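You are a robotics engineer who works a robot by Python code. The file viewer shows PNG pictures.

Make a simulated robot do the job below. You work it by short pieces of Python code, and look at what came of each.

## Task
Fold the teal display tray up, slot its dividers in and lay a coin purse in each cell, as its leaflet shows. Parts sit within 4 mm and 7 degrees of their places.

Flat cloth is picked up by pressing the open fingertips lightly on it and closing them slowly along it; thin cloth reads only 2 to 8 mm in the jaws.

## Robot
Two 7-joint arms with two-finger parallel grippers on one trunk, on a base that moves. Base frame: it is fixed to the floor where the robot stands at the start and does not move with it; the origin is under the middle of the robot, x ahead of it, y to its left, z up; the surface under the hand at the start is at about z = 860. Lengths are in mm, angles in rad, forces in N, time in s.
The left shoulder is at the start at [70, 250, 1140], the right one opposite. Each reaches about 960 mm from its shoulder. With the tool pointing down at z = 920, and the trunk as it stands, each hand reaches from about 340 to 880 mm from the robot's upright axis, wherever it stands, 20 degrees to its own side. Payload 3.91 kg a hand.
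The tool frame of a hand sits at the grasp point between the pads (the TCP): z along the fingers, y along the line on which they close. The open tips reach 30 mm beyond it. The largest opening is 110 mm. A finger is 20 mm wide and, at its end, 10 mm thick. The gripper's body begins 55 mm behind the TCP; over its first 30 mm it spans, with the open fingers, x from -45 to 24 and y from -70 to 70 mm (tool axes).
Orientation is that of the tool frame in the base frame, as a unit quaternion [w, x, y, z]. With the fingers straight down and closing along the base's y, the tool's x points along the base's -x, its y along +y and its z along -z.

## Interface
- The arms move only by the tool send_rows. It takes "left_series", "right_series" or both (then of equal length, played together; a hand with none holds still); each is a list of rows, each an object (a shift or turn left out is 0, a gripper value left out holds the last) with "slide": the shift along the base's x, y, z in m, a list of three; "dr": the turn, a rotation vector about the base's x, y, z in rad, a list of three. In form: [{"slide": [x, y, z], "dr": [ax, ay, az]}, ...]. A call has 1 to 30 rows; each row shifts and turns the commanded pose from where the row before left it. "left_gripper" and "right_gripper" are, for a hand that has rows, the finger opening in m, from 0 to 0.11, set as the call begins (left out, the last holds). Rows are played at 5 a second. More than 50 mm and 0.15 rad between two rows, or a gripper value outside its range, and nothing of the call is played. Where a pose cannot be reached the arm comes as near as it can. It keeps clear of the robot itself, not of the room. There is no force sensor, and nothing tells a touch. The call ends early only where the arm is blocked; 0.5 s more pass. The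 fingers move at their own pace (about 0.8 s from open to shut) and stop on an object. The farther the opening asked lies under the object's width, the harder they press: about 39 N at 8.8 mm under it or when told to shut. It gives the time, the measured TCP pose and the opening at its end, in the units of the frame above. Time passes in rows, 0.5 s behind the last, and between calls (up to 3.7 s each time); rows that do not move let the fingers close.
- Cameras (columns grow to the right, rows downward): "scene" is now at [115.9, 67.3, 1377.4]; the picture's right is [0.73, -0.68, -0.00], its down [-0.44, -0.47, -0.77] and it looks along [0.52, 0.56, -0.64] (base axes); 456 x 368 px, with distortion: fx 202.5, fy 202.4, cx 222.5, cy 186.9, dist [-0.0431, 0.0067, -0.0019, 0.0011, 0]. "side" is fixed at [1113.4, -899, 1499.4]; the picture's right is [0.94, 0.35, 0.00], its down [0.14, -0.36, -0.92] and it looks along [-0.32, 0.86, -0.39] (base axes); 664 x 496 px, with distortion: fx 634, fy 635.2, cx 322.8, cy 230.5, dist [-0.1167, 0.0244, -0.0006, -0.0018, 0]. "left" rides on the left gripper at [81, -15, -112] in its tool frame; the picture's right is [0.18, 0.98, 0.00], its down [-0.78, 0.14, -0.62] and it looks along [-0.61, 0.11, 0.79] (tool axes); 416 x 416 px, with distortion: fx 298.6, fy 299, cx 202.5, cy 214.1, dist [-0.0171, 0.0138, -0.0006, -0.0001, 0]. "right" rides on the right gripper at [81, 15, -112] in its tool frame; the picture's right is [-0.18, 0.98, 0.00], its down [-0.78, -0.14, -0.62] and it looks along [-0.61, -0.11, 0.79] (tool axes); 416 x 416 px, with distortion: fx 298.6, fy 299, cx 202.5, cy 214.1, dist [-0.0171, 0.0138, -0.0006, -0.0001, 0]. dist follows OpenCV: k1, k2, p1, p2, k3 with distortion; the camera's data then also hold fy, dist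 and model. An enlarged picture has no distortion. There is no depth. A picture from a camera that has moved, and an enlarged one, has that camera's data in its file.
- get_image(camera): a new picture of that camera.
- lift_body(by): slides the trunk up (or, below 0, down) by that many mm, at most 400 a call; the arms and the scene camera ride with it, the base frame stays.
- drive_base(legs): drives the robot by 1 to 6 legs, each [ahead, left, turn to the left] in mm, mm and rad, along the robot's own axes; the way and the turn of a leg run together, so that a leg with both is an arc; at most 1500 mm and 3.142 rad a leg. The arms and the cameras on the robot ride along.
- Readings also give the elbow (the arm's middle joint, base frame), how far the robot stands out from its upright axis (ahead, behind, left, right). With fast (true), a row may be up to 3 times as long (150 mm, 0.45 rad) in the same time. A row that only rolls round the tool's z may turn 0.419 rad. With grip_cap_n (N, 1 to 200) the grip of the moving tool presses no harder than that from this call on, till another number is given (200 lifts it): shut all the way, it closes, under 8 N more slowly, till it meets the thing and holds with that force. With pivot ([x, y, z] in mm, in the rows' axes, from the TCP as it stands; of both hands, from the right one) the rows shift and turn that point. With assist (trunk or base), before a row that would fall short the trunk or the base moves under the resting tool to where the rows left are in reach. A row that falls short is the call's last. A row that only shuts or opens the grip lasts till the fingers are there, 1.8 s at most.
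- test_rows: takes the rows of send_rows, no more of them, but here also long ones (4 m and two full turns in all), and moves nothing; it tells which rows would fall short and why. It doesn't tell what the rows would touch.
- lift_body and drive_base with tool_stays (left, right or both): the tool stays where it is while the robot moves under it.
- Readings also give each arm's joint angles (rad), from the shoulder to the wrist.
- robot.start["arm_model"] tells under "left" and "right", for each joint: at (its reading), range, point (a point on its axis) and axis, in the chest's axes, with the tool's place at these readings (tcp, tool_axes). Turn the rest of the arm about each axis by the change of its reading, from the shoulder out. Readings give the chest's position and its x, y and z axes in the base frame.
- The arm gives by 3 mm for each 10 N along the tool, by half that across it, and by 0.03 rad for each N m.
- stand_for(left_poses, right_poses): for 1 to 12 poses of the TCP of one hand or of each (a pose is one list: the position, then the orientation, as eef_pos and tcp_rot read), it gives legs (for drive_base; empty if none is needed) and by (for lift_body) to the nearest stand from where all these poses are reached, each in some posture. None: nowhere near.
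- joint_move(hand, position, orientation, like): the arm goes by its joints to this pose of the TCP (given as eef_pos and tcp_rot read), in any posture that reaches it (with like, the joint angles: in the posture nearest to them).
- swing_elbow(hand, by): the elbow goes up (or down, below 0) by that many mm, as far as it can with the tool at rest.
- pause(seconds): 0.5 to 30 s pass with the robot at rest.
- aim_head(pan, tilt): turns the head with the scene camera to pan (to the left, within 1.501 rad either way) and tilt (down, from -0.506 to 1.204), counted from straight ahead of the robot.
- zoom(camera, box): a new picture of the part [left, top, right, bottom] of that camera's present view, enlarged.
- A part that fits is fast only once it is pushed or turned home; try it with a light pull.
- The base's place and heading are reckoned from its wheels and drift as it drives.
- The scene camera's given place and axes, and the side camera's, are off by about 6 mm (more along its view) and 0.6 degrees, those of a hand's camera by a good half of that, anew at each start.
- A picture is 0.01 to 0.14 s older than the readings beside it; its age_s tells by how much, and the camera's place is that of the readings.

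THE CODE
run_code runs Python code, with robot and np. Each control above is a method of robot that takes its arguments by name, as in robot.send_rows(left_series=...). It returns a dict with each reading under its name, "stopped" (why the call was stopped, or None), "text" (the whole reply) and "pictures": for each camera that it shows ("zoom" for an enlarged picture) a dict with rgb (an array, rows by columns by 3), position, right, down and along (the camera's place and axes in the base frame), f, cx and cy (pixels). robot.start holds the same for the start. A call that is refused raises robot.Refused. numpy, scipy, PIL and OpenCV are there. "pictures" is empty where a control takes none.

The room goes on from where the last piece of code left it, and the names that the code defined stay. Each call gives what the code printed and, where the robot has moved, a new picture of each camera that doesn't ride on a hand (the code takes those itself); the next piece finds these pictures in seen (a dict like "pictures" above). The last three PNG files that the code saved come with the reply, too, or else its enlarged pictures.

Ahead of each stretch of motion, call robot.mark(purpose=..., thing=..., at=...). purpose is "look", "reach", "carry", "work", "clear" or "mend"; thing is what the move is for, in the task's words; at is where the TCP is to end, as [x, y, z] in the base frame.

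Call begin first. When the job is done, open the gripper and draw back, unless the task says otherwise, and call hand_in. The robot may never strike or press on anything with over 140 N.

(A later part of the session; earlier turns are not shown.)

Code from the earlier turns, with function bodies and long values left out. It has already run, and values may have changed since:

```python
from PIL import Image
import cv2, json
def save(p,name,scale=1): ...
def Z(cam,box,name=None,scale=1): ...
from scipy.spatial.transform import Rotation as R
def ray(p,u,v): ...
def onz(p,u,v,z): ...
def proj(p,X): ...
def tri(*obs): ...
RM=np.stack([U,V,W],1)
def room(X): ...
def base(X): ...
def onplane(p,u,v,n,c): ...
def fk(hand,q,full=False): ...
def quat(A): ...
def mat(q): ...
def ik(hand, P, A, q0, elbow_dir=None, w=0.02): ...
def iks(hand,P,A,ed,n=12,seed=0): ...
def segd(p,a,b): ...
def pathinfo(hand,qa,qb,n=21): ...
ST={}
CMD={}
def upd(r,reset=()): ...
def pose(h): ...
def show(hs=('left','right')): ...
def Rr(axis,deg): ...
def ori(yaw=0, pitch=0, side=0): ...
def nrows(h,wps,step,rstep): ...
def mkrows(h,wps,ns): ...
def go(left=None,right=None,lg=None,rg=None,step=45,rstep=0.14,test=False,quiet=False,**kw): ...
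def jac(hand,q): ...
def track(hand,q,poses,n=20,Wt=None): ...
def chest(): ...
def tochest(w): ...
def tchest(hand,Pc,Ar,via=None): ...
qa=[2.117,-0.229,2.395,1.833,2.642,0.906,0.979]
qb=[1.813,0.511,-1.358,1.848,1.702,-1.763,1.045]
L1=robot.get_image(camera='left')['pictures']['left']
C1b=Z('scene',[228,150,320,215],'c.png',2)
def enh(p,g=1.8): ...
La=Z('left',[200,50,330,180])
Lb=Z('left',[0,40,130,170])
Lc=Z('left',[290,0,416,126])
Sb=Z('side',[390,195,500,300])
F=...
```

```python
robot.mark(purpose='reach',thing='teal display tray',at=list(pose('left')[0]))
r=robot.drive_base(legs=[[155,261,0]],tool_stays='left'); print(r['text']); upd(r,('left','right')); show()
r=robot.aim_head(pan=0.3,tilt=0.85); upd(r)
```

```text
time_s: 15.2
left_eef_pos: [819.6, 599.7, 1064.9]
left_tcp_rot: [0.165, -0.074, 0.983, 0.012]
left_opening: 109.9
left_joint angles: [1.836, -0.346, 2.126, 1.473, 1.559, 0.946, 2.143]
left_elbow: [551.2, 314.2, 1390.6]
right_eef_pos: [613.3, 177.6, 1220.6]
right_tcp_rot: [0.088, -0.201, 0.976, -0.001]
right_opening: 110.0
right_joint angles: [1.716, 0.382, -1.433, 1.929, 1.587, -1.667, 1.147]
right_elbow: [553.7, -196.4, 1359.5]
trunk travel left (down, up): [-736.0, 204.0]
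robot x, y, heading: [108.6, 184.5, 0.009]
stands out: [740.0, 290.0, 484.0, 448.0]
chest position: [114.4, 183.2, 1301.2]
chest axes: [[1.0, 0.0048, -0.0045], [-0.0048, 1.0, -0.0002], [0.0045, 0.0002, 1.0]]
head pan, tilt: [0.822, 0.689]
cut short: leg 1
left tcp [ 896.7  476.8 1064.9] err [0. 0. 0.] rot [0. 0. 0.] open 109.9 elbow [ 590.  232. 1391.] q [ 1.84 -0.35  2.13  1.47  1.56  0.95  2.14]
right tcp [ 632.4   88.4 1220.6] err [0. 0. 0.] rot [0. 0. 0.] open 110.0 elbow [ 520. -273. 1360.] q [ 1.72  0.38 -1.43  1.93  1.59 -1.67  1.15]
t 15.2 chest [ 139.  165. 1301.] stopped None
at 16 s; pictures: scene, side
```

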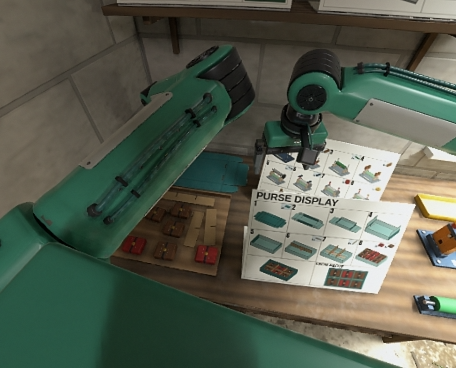

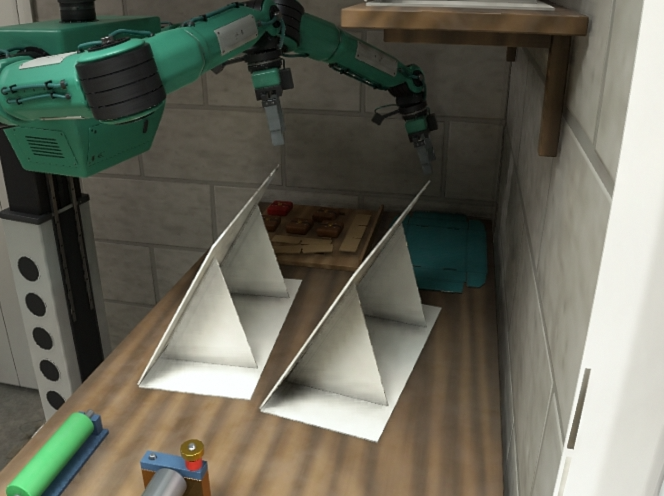

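```python
def standT(u0,v0,hd,zc):
    # chest -> room
    return np.array([u0+5*np.cos(hd),v0+5*np.sin(hd),zc]),Rr([0,0,1],np.degrees(hd)+1e-9)
def curT():
    c,C=chest(); return room(c),RM.T@C
GP=np.array([[x,y,z,8] for x in(-40,20) for y in(-64,0,64) for z in(-62,-105)]+[[0,y,z,12] for y in(-62,62) for z in(20,-20)]+[[85,0,-122,32],[50,0,-140,25]],float)
def spheres(hand,q,T):
    P,A,pts,_=fk(hand,q,True); c,C=T; S=[]
    for t in (0.15,0.4,0.7): S.append([*(pts[1]+t*(pts[3]-pts[1])),62])
    S.append([*pts[3],72])
    for t in (0.25,0.5,0.75): S.append([*(pts[3]+t*(pts[5]-pts[3])),54])
    S.append([*pts[5],55]); S.append([*(pts[5]+0.3*(P-pts[5])),48])
    S=np.array(S); G=np.c_[P+GP[:,:3]@A.T,GP[:,3]]; S=np.vstack([S,G])
    Sr=S.copy(); Sr[:,:3]=c+S[:,:3]@C.T
    return Sr,S
def boxd(X,lo,hi):
    d=np.maximum(np.array(lo)-X,X-np.array(hi)); return np.linalg.norm(np.maximum(d,0),axis=1)+np.minimum(d.max(1),0)
def quadpts(a,b,c,d,n=14,m=24):
    a,b,c,d=map(np.array,(a,b,c,d)); return np.array([(a+(b-a)*s)*(1-t)+(d+(c-d)*s)*t for s in np.linspace(0,1,m) for t in np.linspace(0,1,n)])
LEAF=np.vstack([quadpts((472,150,860),(490,-275,860),(638,-270,1126),(621,150,1126)),quadpts((778,134,860),(707,-287,860),(855,-320,1122),(925,99,1122))])
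from scipy.spatial import cKDTree
LT=cKDTree(LEAF)
def clear(hand,q,T,parts=True):
    Sr,S=spheres(hand,q,T); X=Sr[:,:3]; r=Sr[:,3]
    D={'side':618-X[:,1]-r,'back':1085-X[:,0]-r,'shelf':boxd(X,(800,-400,1395),(1200,700,1900))-r,'leaf':LT.query(X)[0]-r}
    if parts: D['table']=boxd(X,(385,-1500,800),(1200,700,905))-r
    D['chest']=(boxd(S[:,:3],(-170,-170,-150),(165,170,95))-S[:,3])[2:]
    D['head']=np.linalg.norm(S[:,:3]-[70,0,240],axis=1)-115-S[:,3]
    return {k:float(v.min()) for k,v in D.items()},Sr
def armarm(Sa,Sb):
    return float((np.linalg.norm(Sa[:,None,:3]-Sb[None,:,:3],axis=2)-Sa[:,None,3]-Sb[None,:,3]).min())
T=curT(); print(T[0]); qL=np.array(ST['left_joint angles']); qR=np.array(ST['right_joint angles'])
dl,Sl=clear('left',qL,T); dr,Sr_=clear('right',qR,T); print(dl,dr,armarm(Sl,Sr_))
def solve(hand,Pr,Ar,T,q0,ed=None):
    c,C=T; return ik(hand,C.T@(np.array(Pr,float)-c),C.T@Ar,np.array(q0,float),ed)
for st in ((190,100,0,1280),(190,100,0,1230),(190,80,0.17,1250)):
    Ts=standT(*st); print(st)
    for n,Pr,Ar in (('A',[830,400,890],ori(90,0)),('B',[860,400,900],ori(90,-25)),('C',[985,380,890],ori(90,0)),('Dnl',[800,550,920],ori(0,0,15)),('Dfl',[975,550,920],ori(0,0,15)),('Dfr',[975,230,920],ori(0,0)),('E',[887,200,890],ori(0,0)),('H1',[480,560,900],ori(0,0)),('H2',[480,290,900],ori(0,0)),('div',[740,430,900],ori(90,0))):
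        q,e,er,pts=solve('left',Pr,Ar,Ts,[1.6,0.3,-2.1,1.0,2.0,-1.1,1.0],[0,0.8,1]); d,_=clear('left',q,Ts,False)
        print('  ',n,q,round(e),{k:round(v) for k,v in d.items() if v<60})
```

```text
[ 139.41  164.81 1301.2 ]
{'side': 68.39704758372932, 'back': 166.74325087993464, 'shelf': 61.35434525758157, 'leaf': 207.9079858609648, 'table': 132.34887653873625, 'chest': 98.59127413521429, 'head': 142.4957132961547} {'side': 451.0440630440934, 'back': 406.31040334355, 'shelf': 140.97229399946303, 'leaf': 63.96756504374204, 'table': 284.68332430981513, 'chest': 175.40034332994782, 'head': 182.74666005500399} 20.41225131180346
(190, 100, 0, 1280)
   A [ 1.79  0.53 -2.56  1.44  2.   -0.76  2.2 ] 0 {'side': 6}
   B [ 1.61  0.34 -2.5   0.89  2.41 -1.36  1.8 ] 0 {}
   C [ 1.5   0.21 -2.47  0.55  2.38 -1.09  1.73] 0 {'back': 26}
   Dnl [ 1.86  0.77 -2.56  1.51  1.63 -0.97  0.68] 0 {'side': -73}
   Dfl [ 1.54  0.37 -2.49  0.56  2.12 -1.12  0.12] 0 {'side': -9, 'back': 55}
   Dfr [ 1.57  0.03 -2.47  0.64  2.36 -1.09  0.4 ] 0 {'back': 55}
   E [ 1.68  0.11 -2.47  1.12  2.18 -0.87  0.72] 0 {'leaf': 16}
   H1 [-0.68  2.11 -0.39  2.28  1.02 -0.46  1.15] 0 {'side': -149}
   H2 [ 1.73  0.56 -2.56  2.46  0.88 -0.93  2.06] 0 {'side': -7}
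   div [ 1.86  0.75 -2.56  1.76  1.69 -0.77  2.42] 0 {'side': -67}
(190, 100, 0, 1230)
   A [ 1.89  0.55 -2.56  1.5   2.02 -0.82  2.2 ] 0 {'side': -3}
   B [ 1.72  0.36 -2.53  0.97  2.43 -1.39  1.82] 0 {}
   C [ 1.62  0.24 -2.49  0.67  2.38 -1.1   1.77] 0 {'back': 26}
   Dnl [ 1.96  0.8  -2.56  1.57  1.66 -1.05  0.65] 0 {'side': -82}
   Dfl [ 1.65  0.4  -2.53  0.66  2.13 -1.15  0.14] 0 {'side': -9, 'back': 55}
   Dfr [ 1.67  0.06 -2.47  0.73  2.37 -1.12  0.43] 0 {'back': 55}
   E [ 1.78  0.13 -2.47  1.19  2.22 -0.9   0.73] 0 {'leaf': 16}
   H1 [-0.47  2.2  -0.52  2.35  1.22 -0.45  0.98] 0 {'side': -132}
   H2 [ 1.9   0.54 -2.56  2.5   1.09 -0.87  1.98] 8 {'side': 1, 'chest': 45}
   div [ 1.98  0.78 -2.56  1.82  1.74 -0.85  2.4 ] 0 {'side': -76}
(190, 80, 0.17, 1250)
   A [ 1.79  0.32 -2.52  1.29  2.15 -0.84  2.04] 0 {'side': 33}
   B [ 1.55  0.1  -2.47  0.61  2.42 -1.53  1.69] 0 {}
   C [ 1.36 -0.06 -1.8   0.1   1.76 -1.3   1.57] 9 {'back': 34}
   Dnl [ 1.86  0.52 -2.56  1.37  1.81 -0.97  0.53] 0 {'side': -35}
   Dfl [ 1.4   0.09 -1.98  0.1   1.71 -1.28 -0.1 ] 10 {'side': -7}
   Dfr [ 1.39 -0.26 -1.82  0.1   1.75 -1.36  0.19] 4 {}
   E [ 1.68 -0.09 -2.46  0.94  2.29 -0.97  0.58] 0 {'leaf': 16}
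   H1 [ 2.01  1.48 -2.56  2.22  1.26 -1.12  0.62] 0 {'side': -191}
   H2 [ 1.9   0.39 -2.56  2.42  1.07 -0.79  1.9 ] 0 {'side': 7}
   div [ 1.9   0.51 -2.56  1.64  1.91 -0.77  2.24] 0 {'side': -31}
at 16 s; pictures: none, as the robot has not moved
```

```python
robot.mark(purpose='reach',thing='teal display tray',at=list(base([948,477,1065])))
r=robot.drive_base(legs=[[52,7,0]]); print(r['text']); upd(r,('left','right')); show()
R1=robot.get_image(camera='right')['pictures']['right']; save(R1,'a.png',2)
C2=Z('scene',[140,140,260,280],'b.png',2)
```

```text
time_s: 18.2
left_eef_pos: [870.5, 607.5, 1064.4]
left_tcp_rot: [0.165, -0.074, 0.983, 0.012]
left_opening: 109.9
left_joint angles: [1.838, -0.347, 2.126, 1.475, 1.56, 0.948, 2.142]
left_elbow: [602.3, 321.7, 1391.3]
right_eef_pos: [663.5, 183.2, 1221.2]
right_tcp_rot: [0.089, -0.201, 0.976, -0.001]
right_opening: 110.0
right_joint angles: [1.716, 0.382, -1.433, 1.93, 1.587, -1.667, 1.147]
right_elbow: [609.5, -190.5, 1356.6]
trunk travel left (down, up): [-736.0, 204.0]
robot x, y, heading: [159.9, 188.4, 0.007]
stands out: [739.0, 290.0, 484.0, 448.0]
chest position: [165.9, 190.6, 1300.9]
chest axes: [[1.0, 0.0055, -0.0043], [-0.0055, 1.0, -0.0001], [0.0043, 0.0001, 1.0]]
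head pan, tilt: [0.298, 0.848]
left tcp [ 948.2  477.2 1064.4] err [0. 0. 0.] rot [0. 0. 0.] open 109.9 elbow [ 642.  233. 1391.] q [ 1.84 -0.35  2.13  1.48  1.56  0.95  2.14]
right tcp [ 682.8   86.8 1221.2] err [0. 0. 0.] rot [0. 0. 0.] open 110.0 elbow [ 576. -275. 1357.] q [ 1.72  0.38 -1.43  1.93  1.59 -1.67  1.15]
t 18.2 chest [ 191.  165. 1301.] stopped None
at 18 s; pictures: scene, side, a.png, b.png
```

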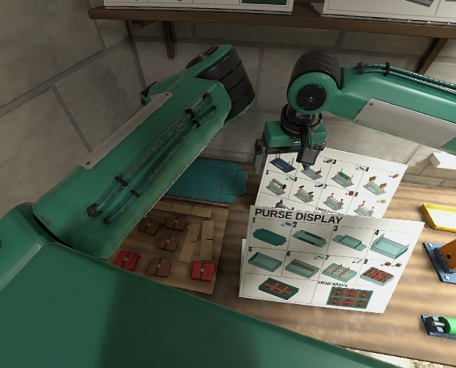

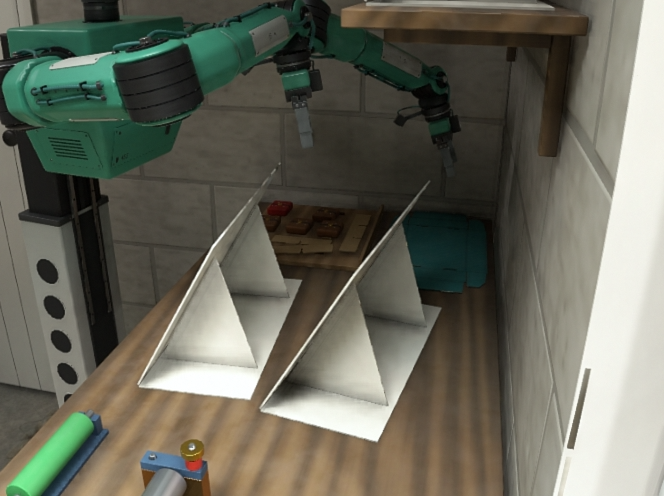

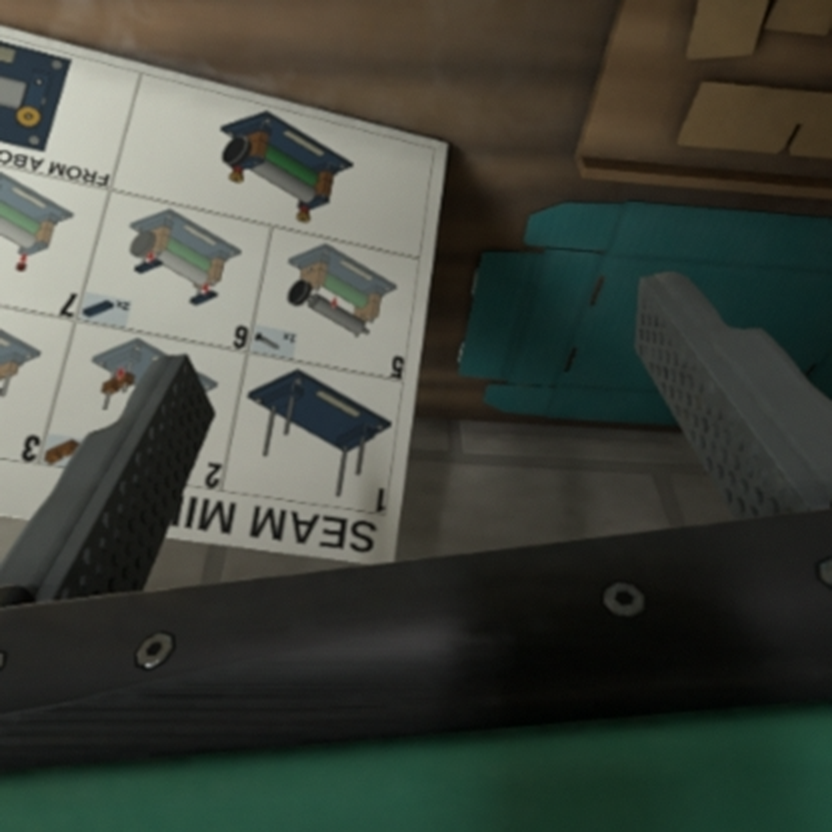

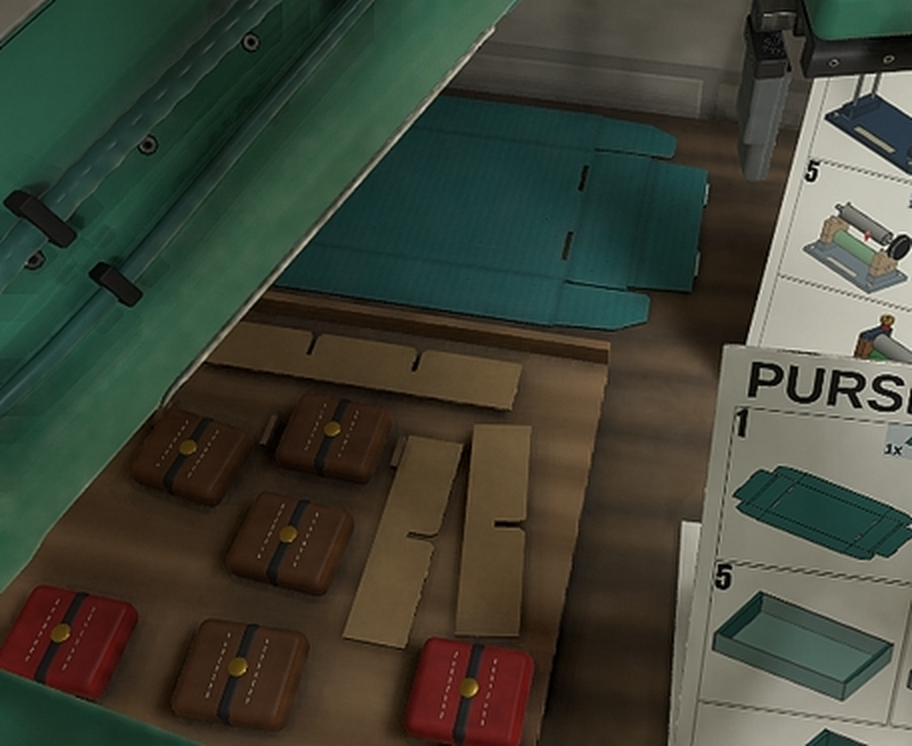

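```python
from PIL import ImageDraw
LOG=[]
def snap(cam,boxes=(),tag=''):
    p=robot.get_image(camera=cam)['pictures'][cam]; zs=[Z(cam,b) for b in boxes]
    rec=dict(cam=cam,full=p,zooms=zs,tag=tag,pose=(pose(cam) if cam in('left','right') else None),base=list(ST['robot x, y, heading']))
    LOG.append(rec); return rec
TILES=[[x,y,x+150,y+150] for y in(0,130) for x in(0,133,266)]
def ortho(ps,z,ur,vr,res=0.4,name=None,grid=10,gain=True):
    us=np.arange(ur[1],ur[0],-res); vs=np.arange(vr[1],vr[0],-res)
    UU,VV=np.meshgrid(us,vs,indexing='ij'); X=base(np.c_[UU.ravel(),VV.ravel(),np.full(UU.size,z)])
    out=np.zeros(UU.shape+(3,),np.uint8)
    for p in ps:
        uv=proj(p,X).astype(np.float32).reshape(UU.shape+(2,)); h,w=p['rgb'].shape[:2]
        m=(uv[...,0]>1)&(uv[...,0]<w-2)&(uv[...,1]>1)&(uv[...,1]<h-2)&(((X-p['position'])@p['along']).reshape(UU.shape)>0)
        im=cv2.remap(p['rgb'],uv[...,0],uv[...,1],cv2.INTER_CUBIC); out[m]=im[m]
    if gain: a=out.astype(float); a/=max(np.percentile(a,99),1); out=(np.clip(a,0,1)**(1/1.2)*255).astype(np.uint8)
    im=Image.fromarray(out); d=ImageDraw.Draw(im,'RGBA')
    if grid:
        for u in range(int(np.ceil(ur[0]/grid))*grid,int(ur[1])+1,grid):
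            y=(ur[1]-u)/res; big=u%(5*grid)==0; d.line([(0,y),(im.width if big else 8,y)],fill=(255,255,0,70 if big else 255))
            if big or res<0.25: d.text((9,y-5),str(u),fill=(255,255,0,255))
        for v in range(int(np.ceil(vr[0]/grid))*grid,int(vr[1])+1,grid):
            x=(vr[1]-v)/res; big=v%(5*grid)==0; d.line([(x,0),(x,im.height if big else 8)],fill=(255,255,0,70 if big else 255))
            if big or res<0.25: d.text((x-8,9),str(v),fill=(255,255,0,255))
    if name: im.save(name)
    return np.array(im)
def predict(hand,wps,parts=False,n=6):
    q=np.array(ST[hand+'_joint angles']); c,C=chest(); A=CMD[hand][1]; ps=[]
    for w in wps:
        A=A if w[1] is None else RM@w[1]; ps.append((C.T@(base(w[0])-c),C.T@A))
    return track(hand,q,ps,n)
def check(left=None,right=None):
    T=curT(); Q={h:(predict(h,w) if w else np.array([ST[h+'_joint angles']])) for h,w in (('left',left),('right',right))}
    N=max(len(x) for x in Q.values()); res={'left':{},'right':{}}; aa=1e9
    for i in range(N):
        S={}
        for h in Q:
            d,S[h]=clear(h,Q[h][min(int(i*len(Q[h])/N+0.5),len(Q[h])-1)],T,False)
            for k,v in d.items(): res[h][k]=min(res[h].get(k,1e9),v)
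        aa=min(aa,armarm(S['left'],S['right']))
    for h,w in (('left',left),('right',right)):
        if w: print(h,'q_end',Q[h][-1],{k:round(v) for k,v in res[h].items() if v<50})
    print('arm-arm',round(aa))
def ok(left=None,right=None,step=45,rstep=0.14):
    W_={h:w for h,w in (('left',left),('right',right)) if w is not None}
    ns={h:nrows(h,w,step,rstep) for h,w in W_.items()}
    if len(W_)==2 and len(left)==len(right):
        m=[max(a,b) for a,b in zip(ns['left'],ns['right'])]; ns={h:m for h in W_}
    if max(sum(n) for n in ns.values())>30: ns={h:[1]*len(W_[h]) for h in W_}
    rows={h:mkrows(h,W_[h],ns[h])[0] for h in W_}; N=max(len(x) for x in rows.values())
    for h in rows: rows[h]+=[{'slide':[0,0,0]}]*(N-len(rows[h]))
    t=robot.test_rows(**{h+'_series':x[:30] for h,x in rows.items()})['text']
    if 'every row' not in t: print('NOT OK:',t)
    return 'every row' in t
def mv(left=None,right=None,**kw):
    if not ok(left,right,kw.get('step',45),kw.get('rstep',0.14)): return False
    return go(left=left,right=right,**kw)
L2=snap('left',TILES,'flat'); R2=snap('right',[[200,60,416,230]],'flat')
Lw=[([900,450,1030],ori(-45,8)),([860,440,1000],ori(-90,0))]
check(Lw); print(ok(Lw+[([830,420,890],ori(-90,0)),([830,420,890],ori(-90,-18))]))
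```

```text
left q_end [ 1.79 -0.41  2.21  1.54  1.32  1.04  0.71] {'shelf': 34}
arm-arm 0
True
at 18 s; pictures: scene, side, 128_zoom.png, 129_zoom.png, 131_zoom.png
```

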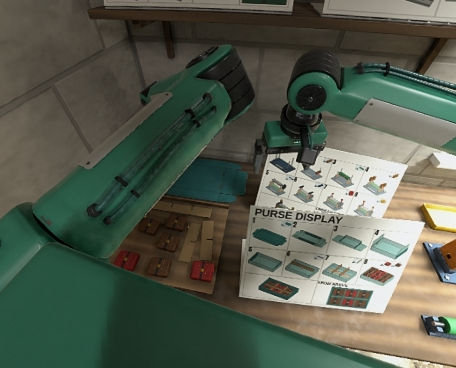

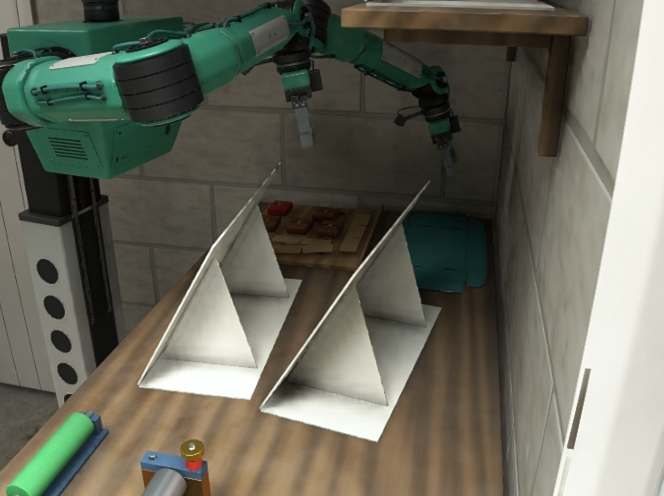

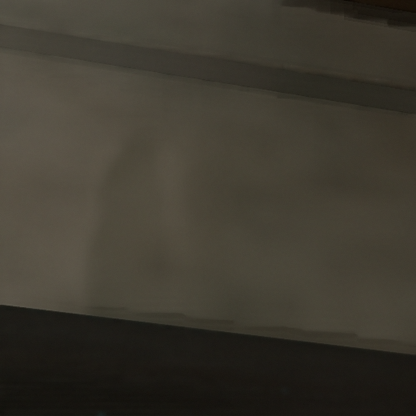

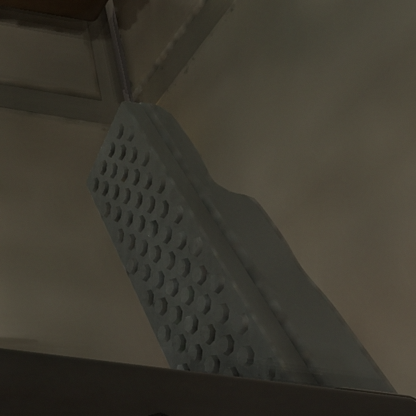

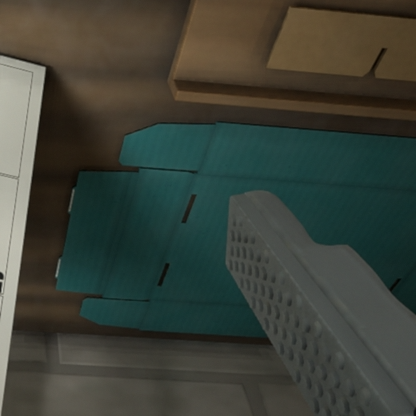

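```python
robot.mark(purpose='reach',thing='near long wall of the display tray',at=list(base([856,430,990])))
Lw=[([900,455,1025],ori(-45,8)),([856,435,990],ori(-90,0))]
Rw=[([680,40,1221],ori(28,8)),([680,10,1221],ori(42,8))]
check(Lw,Rw)
if mv(Lw,Rw):
    L3=snap('left',TILES,'flat'); R3=snap('right',[[130,60,346,230]],'flat')
    ortho([L3['full']]+L3['zooms'],863,(740,1090),(150,630),0.5,'a.png'); save(L3['full'],'b.png',2); save(R3['full'],'c.png',2)
```

```text
left q_end [ 1.78 -0.42  2.22  1.55  1.33  1.03  0.71] {'shelf': 34}
right q_end [ 1.69  0.57 -1.42  1.98  1.62 -1.69  0.55] {}
arm-arm 26
left tcp [854.1 434.2 991.6] err [-1.9 -0.8  1.6] rot [ 0.2 -0.1  0.2] open 109.9 elbow [ 632.  213. 1386.] q [ 1.82 -0.4   2.28  1.57  1.3   0.98  0.71]
right tcp [ 681.2   11.5 1221.3] err [1.2 1.5 0.3] rot [ 0.   0.1 -0.1] open 110.0 elbow [ 540. -335. 1352.] q [ 1.69  0.56 -1.41  1.99  1.62 -1.7   0.56]
t 21.7 chest [ 191.  164. 1303.] stopped None
at 22 s; pictures: scene, side, a.png, b.png, c.png
```

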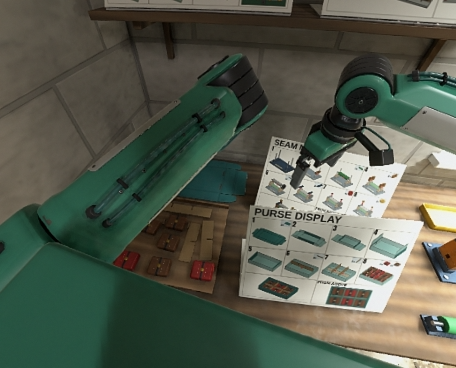

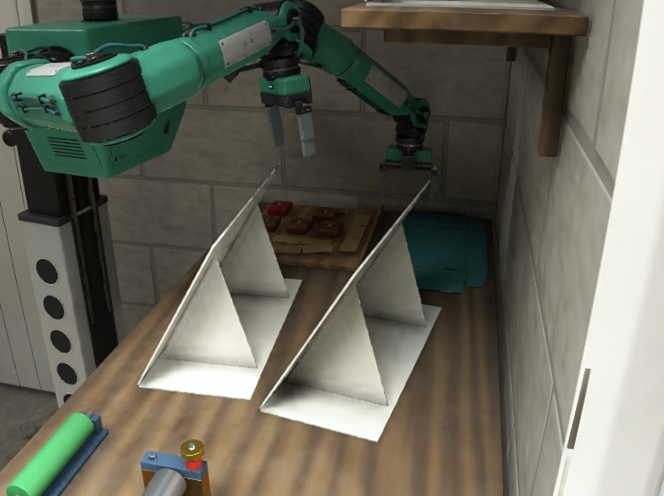

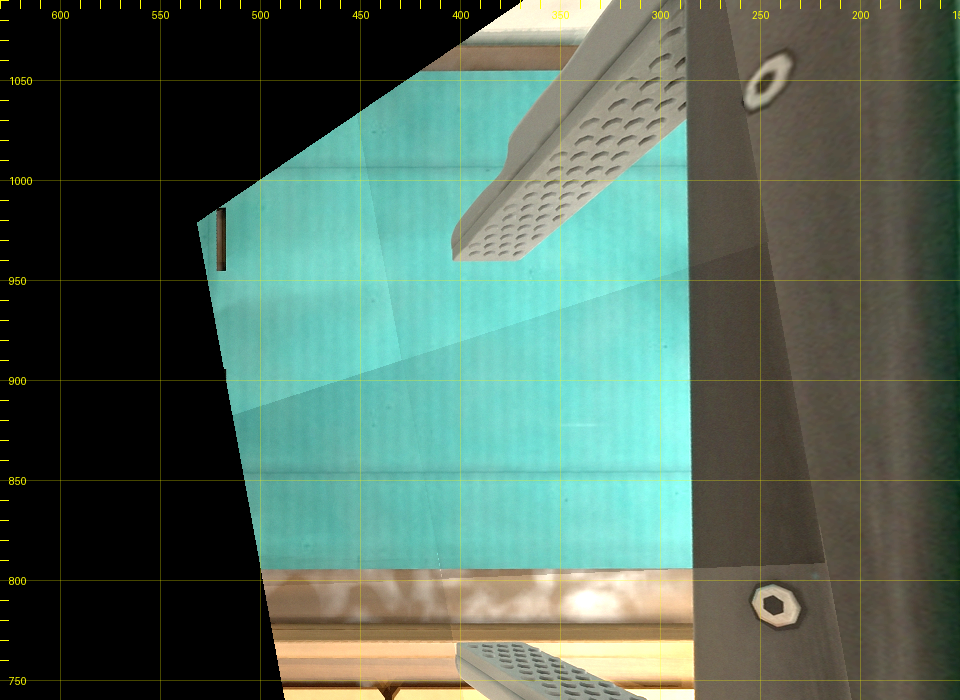

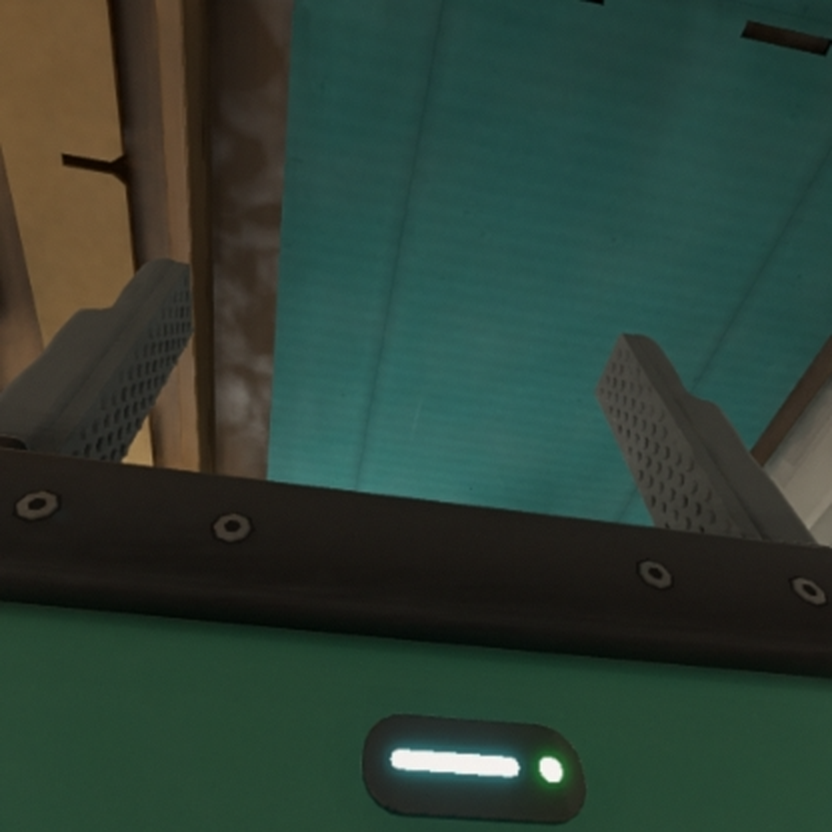

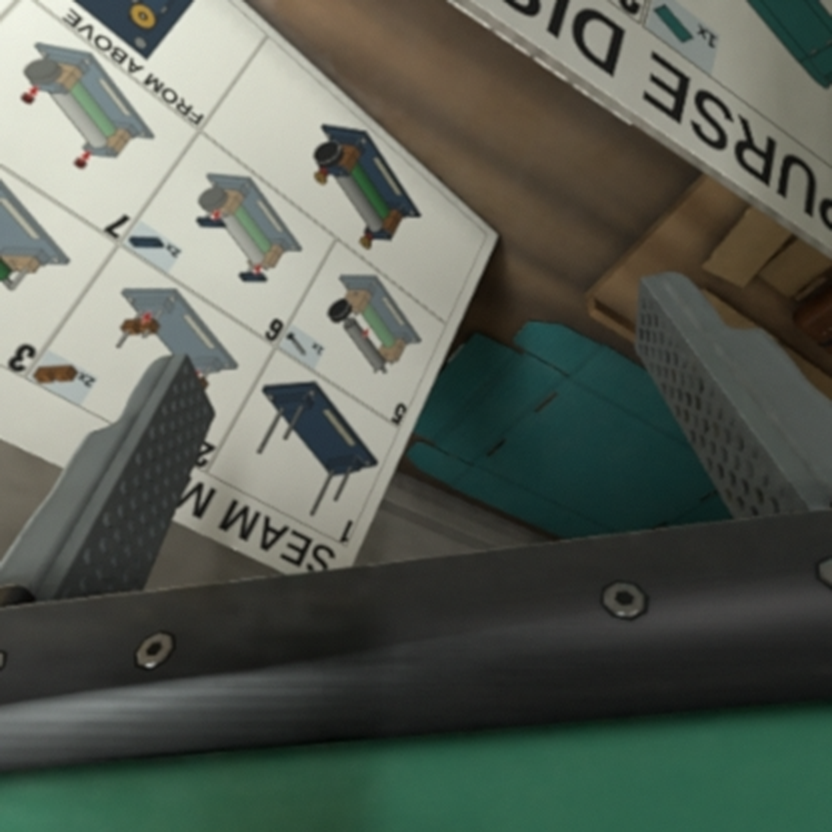

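```python
def marks(p,pts,name,scale=2,col=(255,0,0),lines=(),gain=True):
    im=Image.fromarray((enh(p) if gain else p)['rgb']); im=im.resize((int(im.width*scale),int(im.height*scale)),Image.LANCZOS); d=ImageDraw.Draw(im)
    for X in pts:
        x,y=(proj(p,X)[0]+0.5)*scale-0.5; d.line([(x-5,y),(x+5,y)],fill=col); d.line([(x,y-5),(x,y+5)],fill=col)
    for ln in lines:
        uv=(proj(p,ln)+0.5)*scale-0.5; d.line([tuple(a) for a in uv],fill=col)
    if name: im.save(name)
    return im
P,A=pose('left'); w=ST['left_opening']/2
tips=[P+A@np.array([x,s*(w+t),30]) for x in(-10,10) for s in(-1,1) for t in(0,10)]
za=Z('left',[45,115,125,195]); zb=Z('left',[270,145,350,225])
marks(za,tips,'a.png'); marks(zb,tips,'b.png')
ortho([L2['full']]+L2['zooms'],863,(900,1090),(400,630),0.25,'c.png')
print({k:v for k,v in za.items() if k!='rgb'}); print(A.T@(za['position']-P), A.T@za['along'])
```

```text
{'position': array([ 757.3,  629.7, 1102.5]), 'right': array([0.95, 0.32, 0.  ]), 'down': array([ 0.25, -0.75,  0.61]), 'along': array([ 0.2 , -0.58, -0.79]), 'f': 1542.1, 'cx': 816.4, 'cy': 513.7, 'age_s': 0.136}
[  81.63  -14.38 -110.59] [-0.61  0.11  0.79]
at 22 s; pictures: a.png, b.png, c.png
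```

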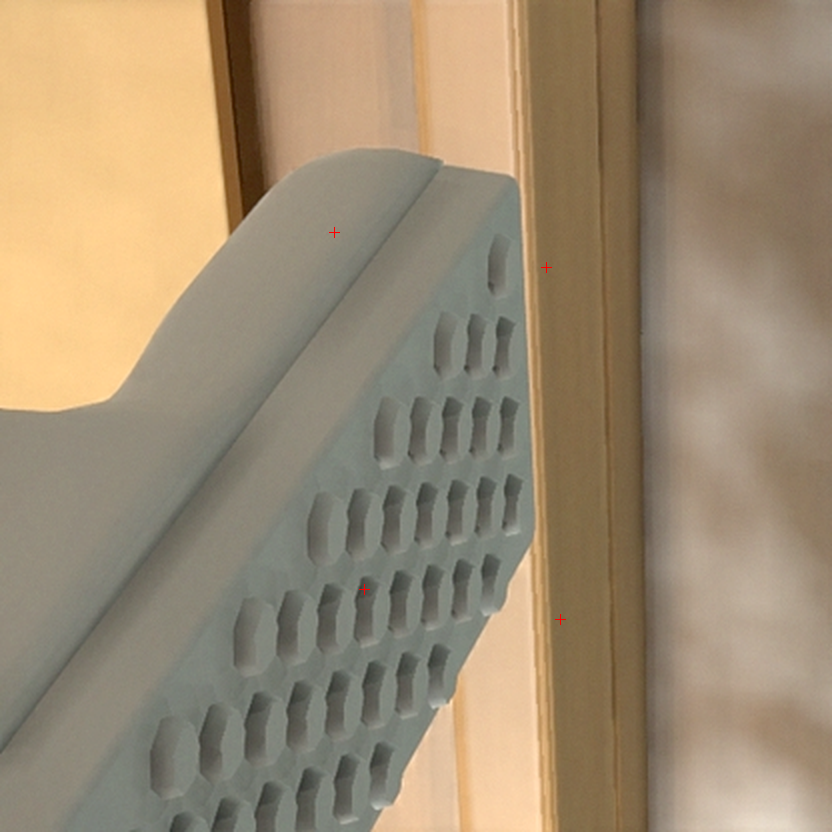

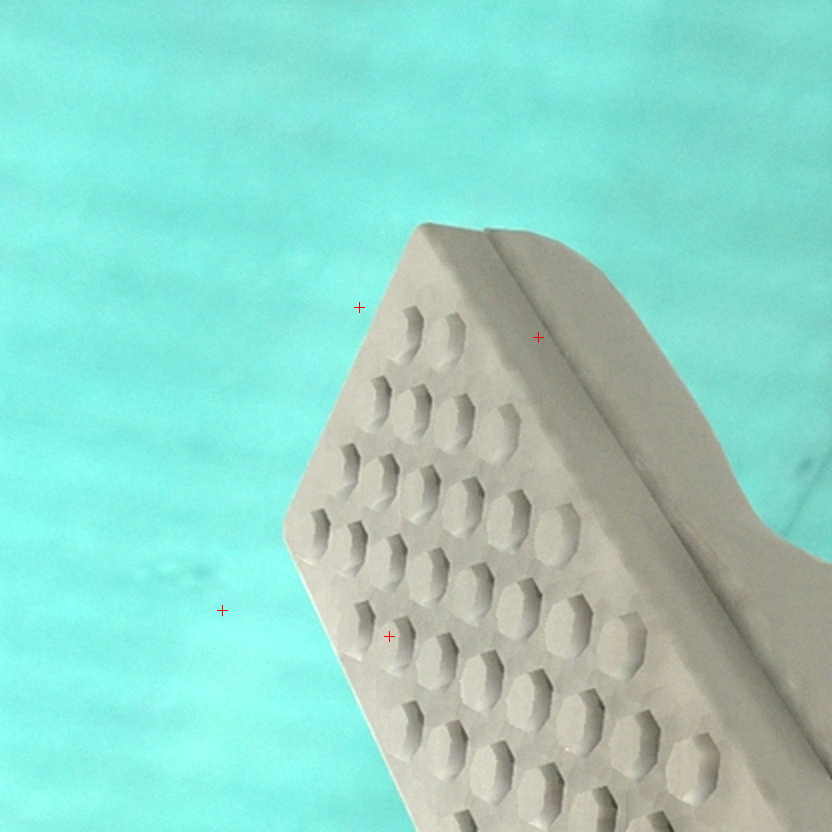

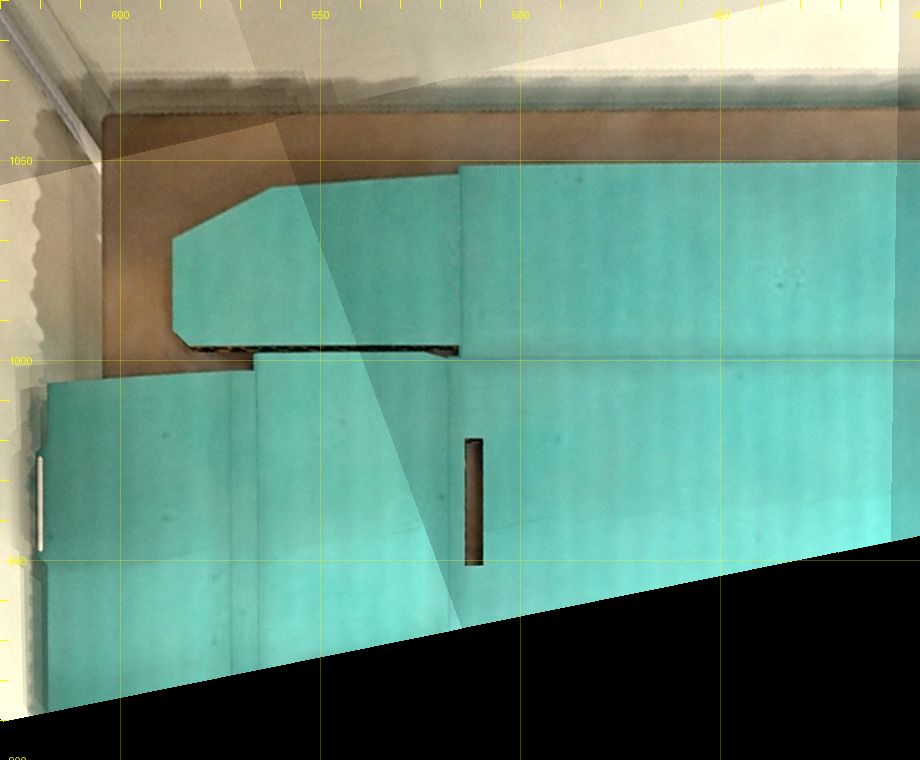

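```python
COR={'left':np.zeros(6),'right':np.zeros(6),'scene':np.zeros(6),'side':np.zeros(6)}
def fix(p,cam,c=None):
    c=COR[cam] if c is None else c
    q=dict(p); M=np.stack([p['right'],p['down'],p['along']],1); u_,_,vt=np.linalg.svd(M); M=u_@vt
    q['position']=p['position']+M@c[:3]; M2=M@R.from_rotvec(c[3:]/1000).as_matrix()
    q['right'],q['down'],q['along']=M2.T; return q
def views(rec): return [fix(p,rec['cam']) for p in [rec['full']]+rec['zooms']]
def from_ortho(rec,u,v,z=863):
    # the ray that an uncorrected ortho picture shows at (u,v)
    p=rec['zooms'][0]; q={k:p[k] for k in('position','right','down','along')}; q.update(f=1000.,cx=0.,cy=0.)
    return q,proj(q,base([u,v,z]))[0]
ortho([L3['full']]+L3['zooms'],863,(945,1015),(470,540),0.1,'a.png')
ortho([L2['full']]+L2['zooms'],863,(940,1010),(465,535),0.1,'b.png')
P,A=pose('right'); w=ST['right_opening']/2
tipsR=[P+A@np.array([x,s*(w+t),30]) for x in(-10,10) for s in(-1,1) for t in(0,)]
zra=Z('right',[55,160,135,240]); zrb=Z('right',[290,120,370,200])
im=Image.new('RGB',(1664,832)); im.paste(marks(zra,tipsR,None),(0,0)); im.paste(marks(zrb,tipsR,None),(832,0)); im.save('c.png')
TIPOBS={'left':[(za,pose('left'),[10,-55,30],(519,174)),(za,pose('left'),[-10,-55,30],(536,537)),(zb,pose('left'),[10,55,30],(421,220)),(zb,pose('left'),[-10,55,30],(281,535))]}
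PR3=pose('right')
```

```text
at 22 s; pictures: a.png, b.png, c.png
```

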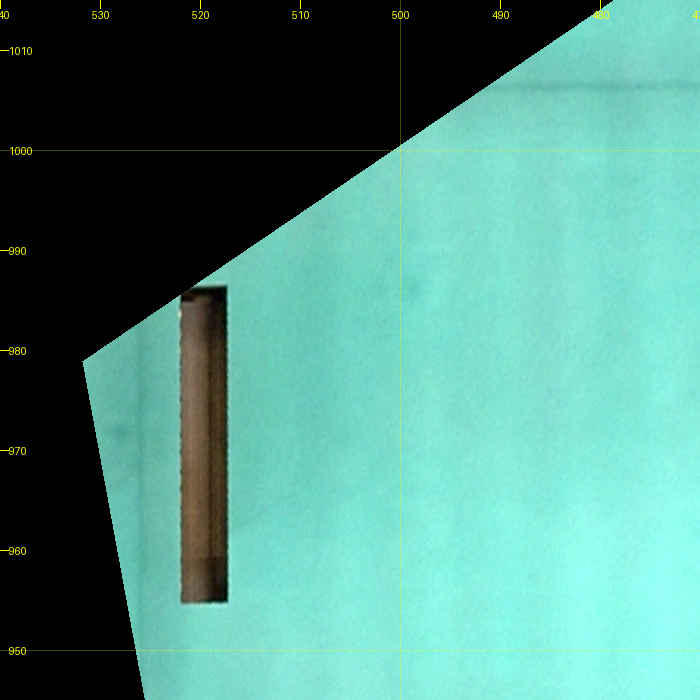

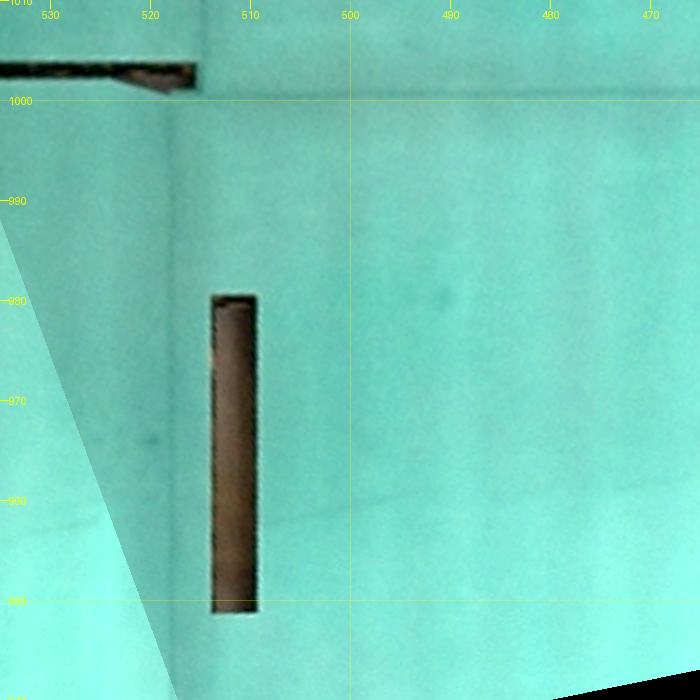

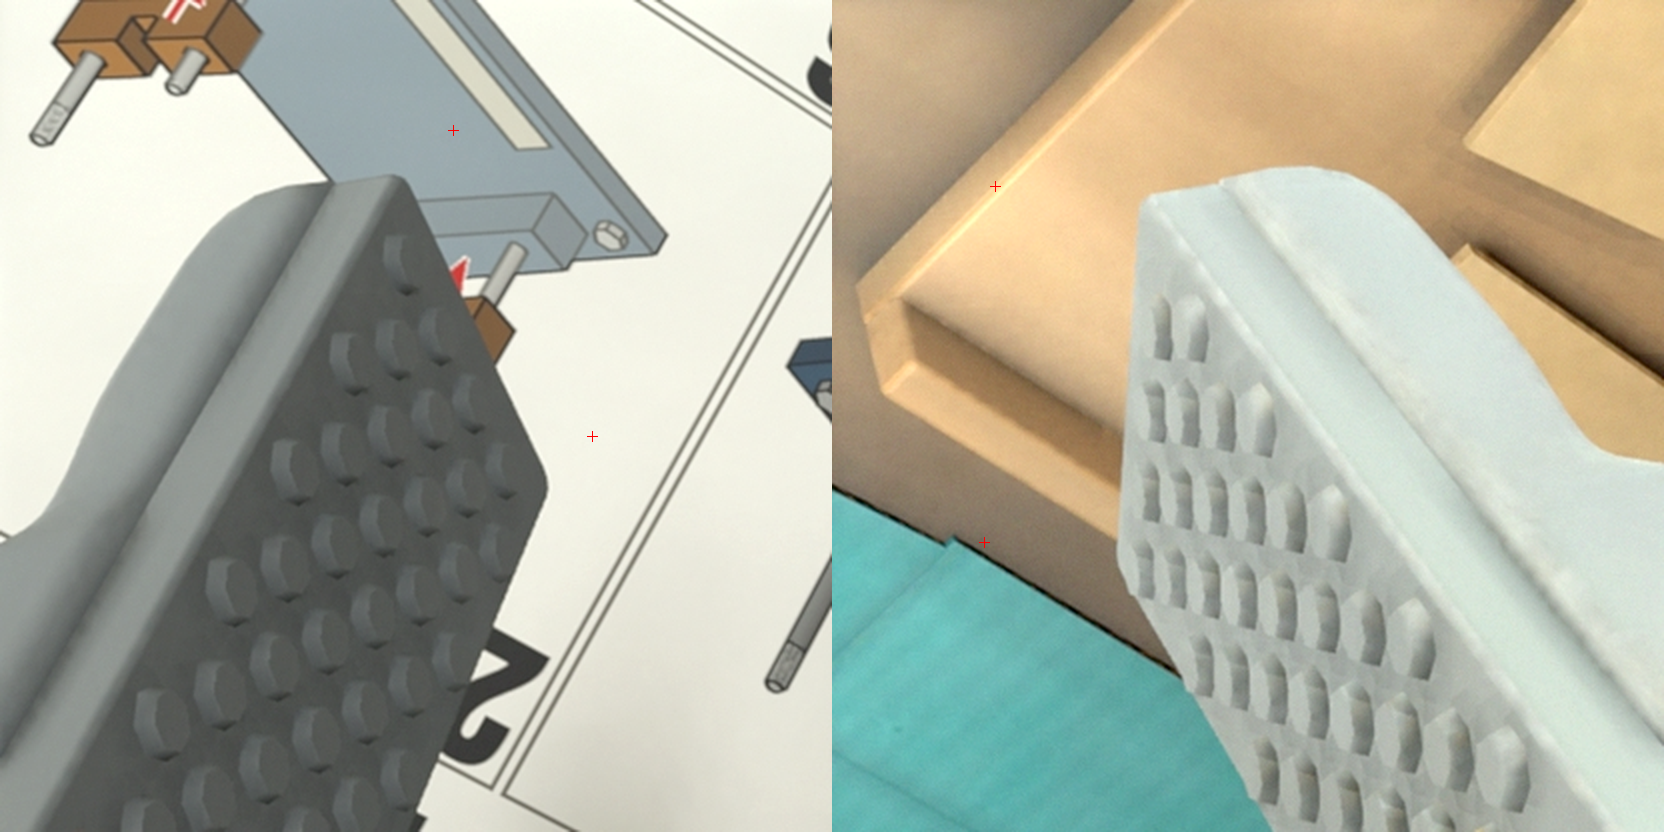

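```python
R3b=snap('right',[[195,150,315,270]],'flat')
C3=snap('scene',[[180,150,256,212]],'flat')
ortho(R2['zooms'],863,(790,1070),(150,400),0.3,'a.png')
ortho(R3b['zooms'],863,(790,1070),(150,400),0.3,'b.png')
ortho(C3['zooms'],863,(790,1070),(150,400),0.3,'c.png')
```

```text
at 22 s; pictures: a.png, b.png, c.png
```

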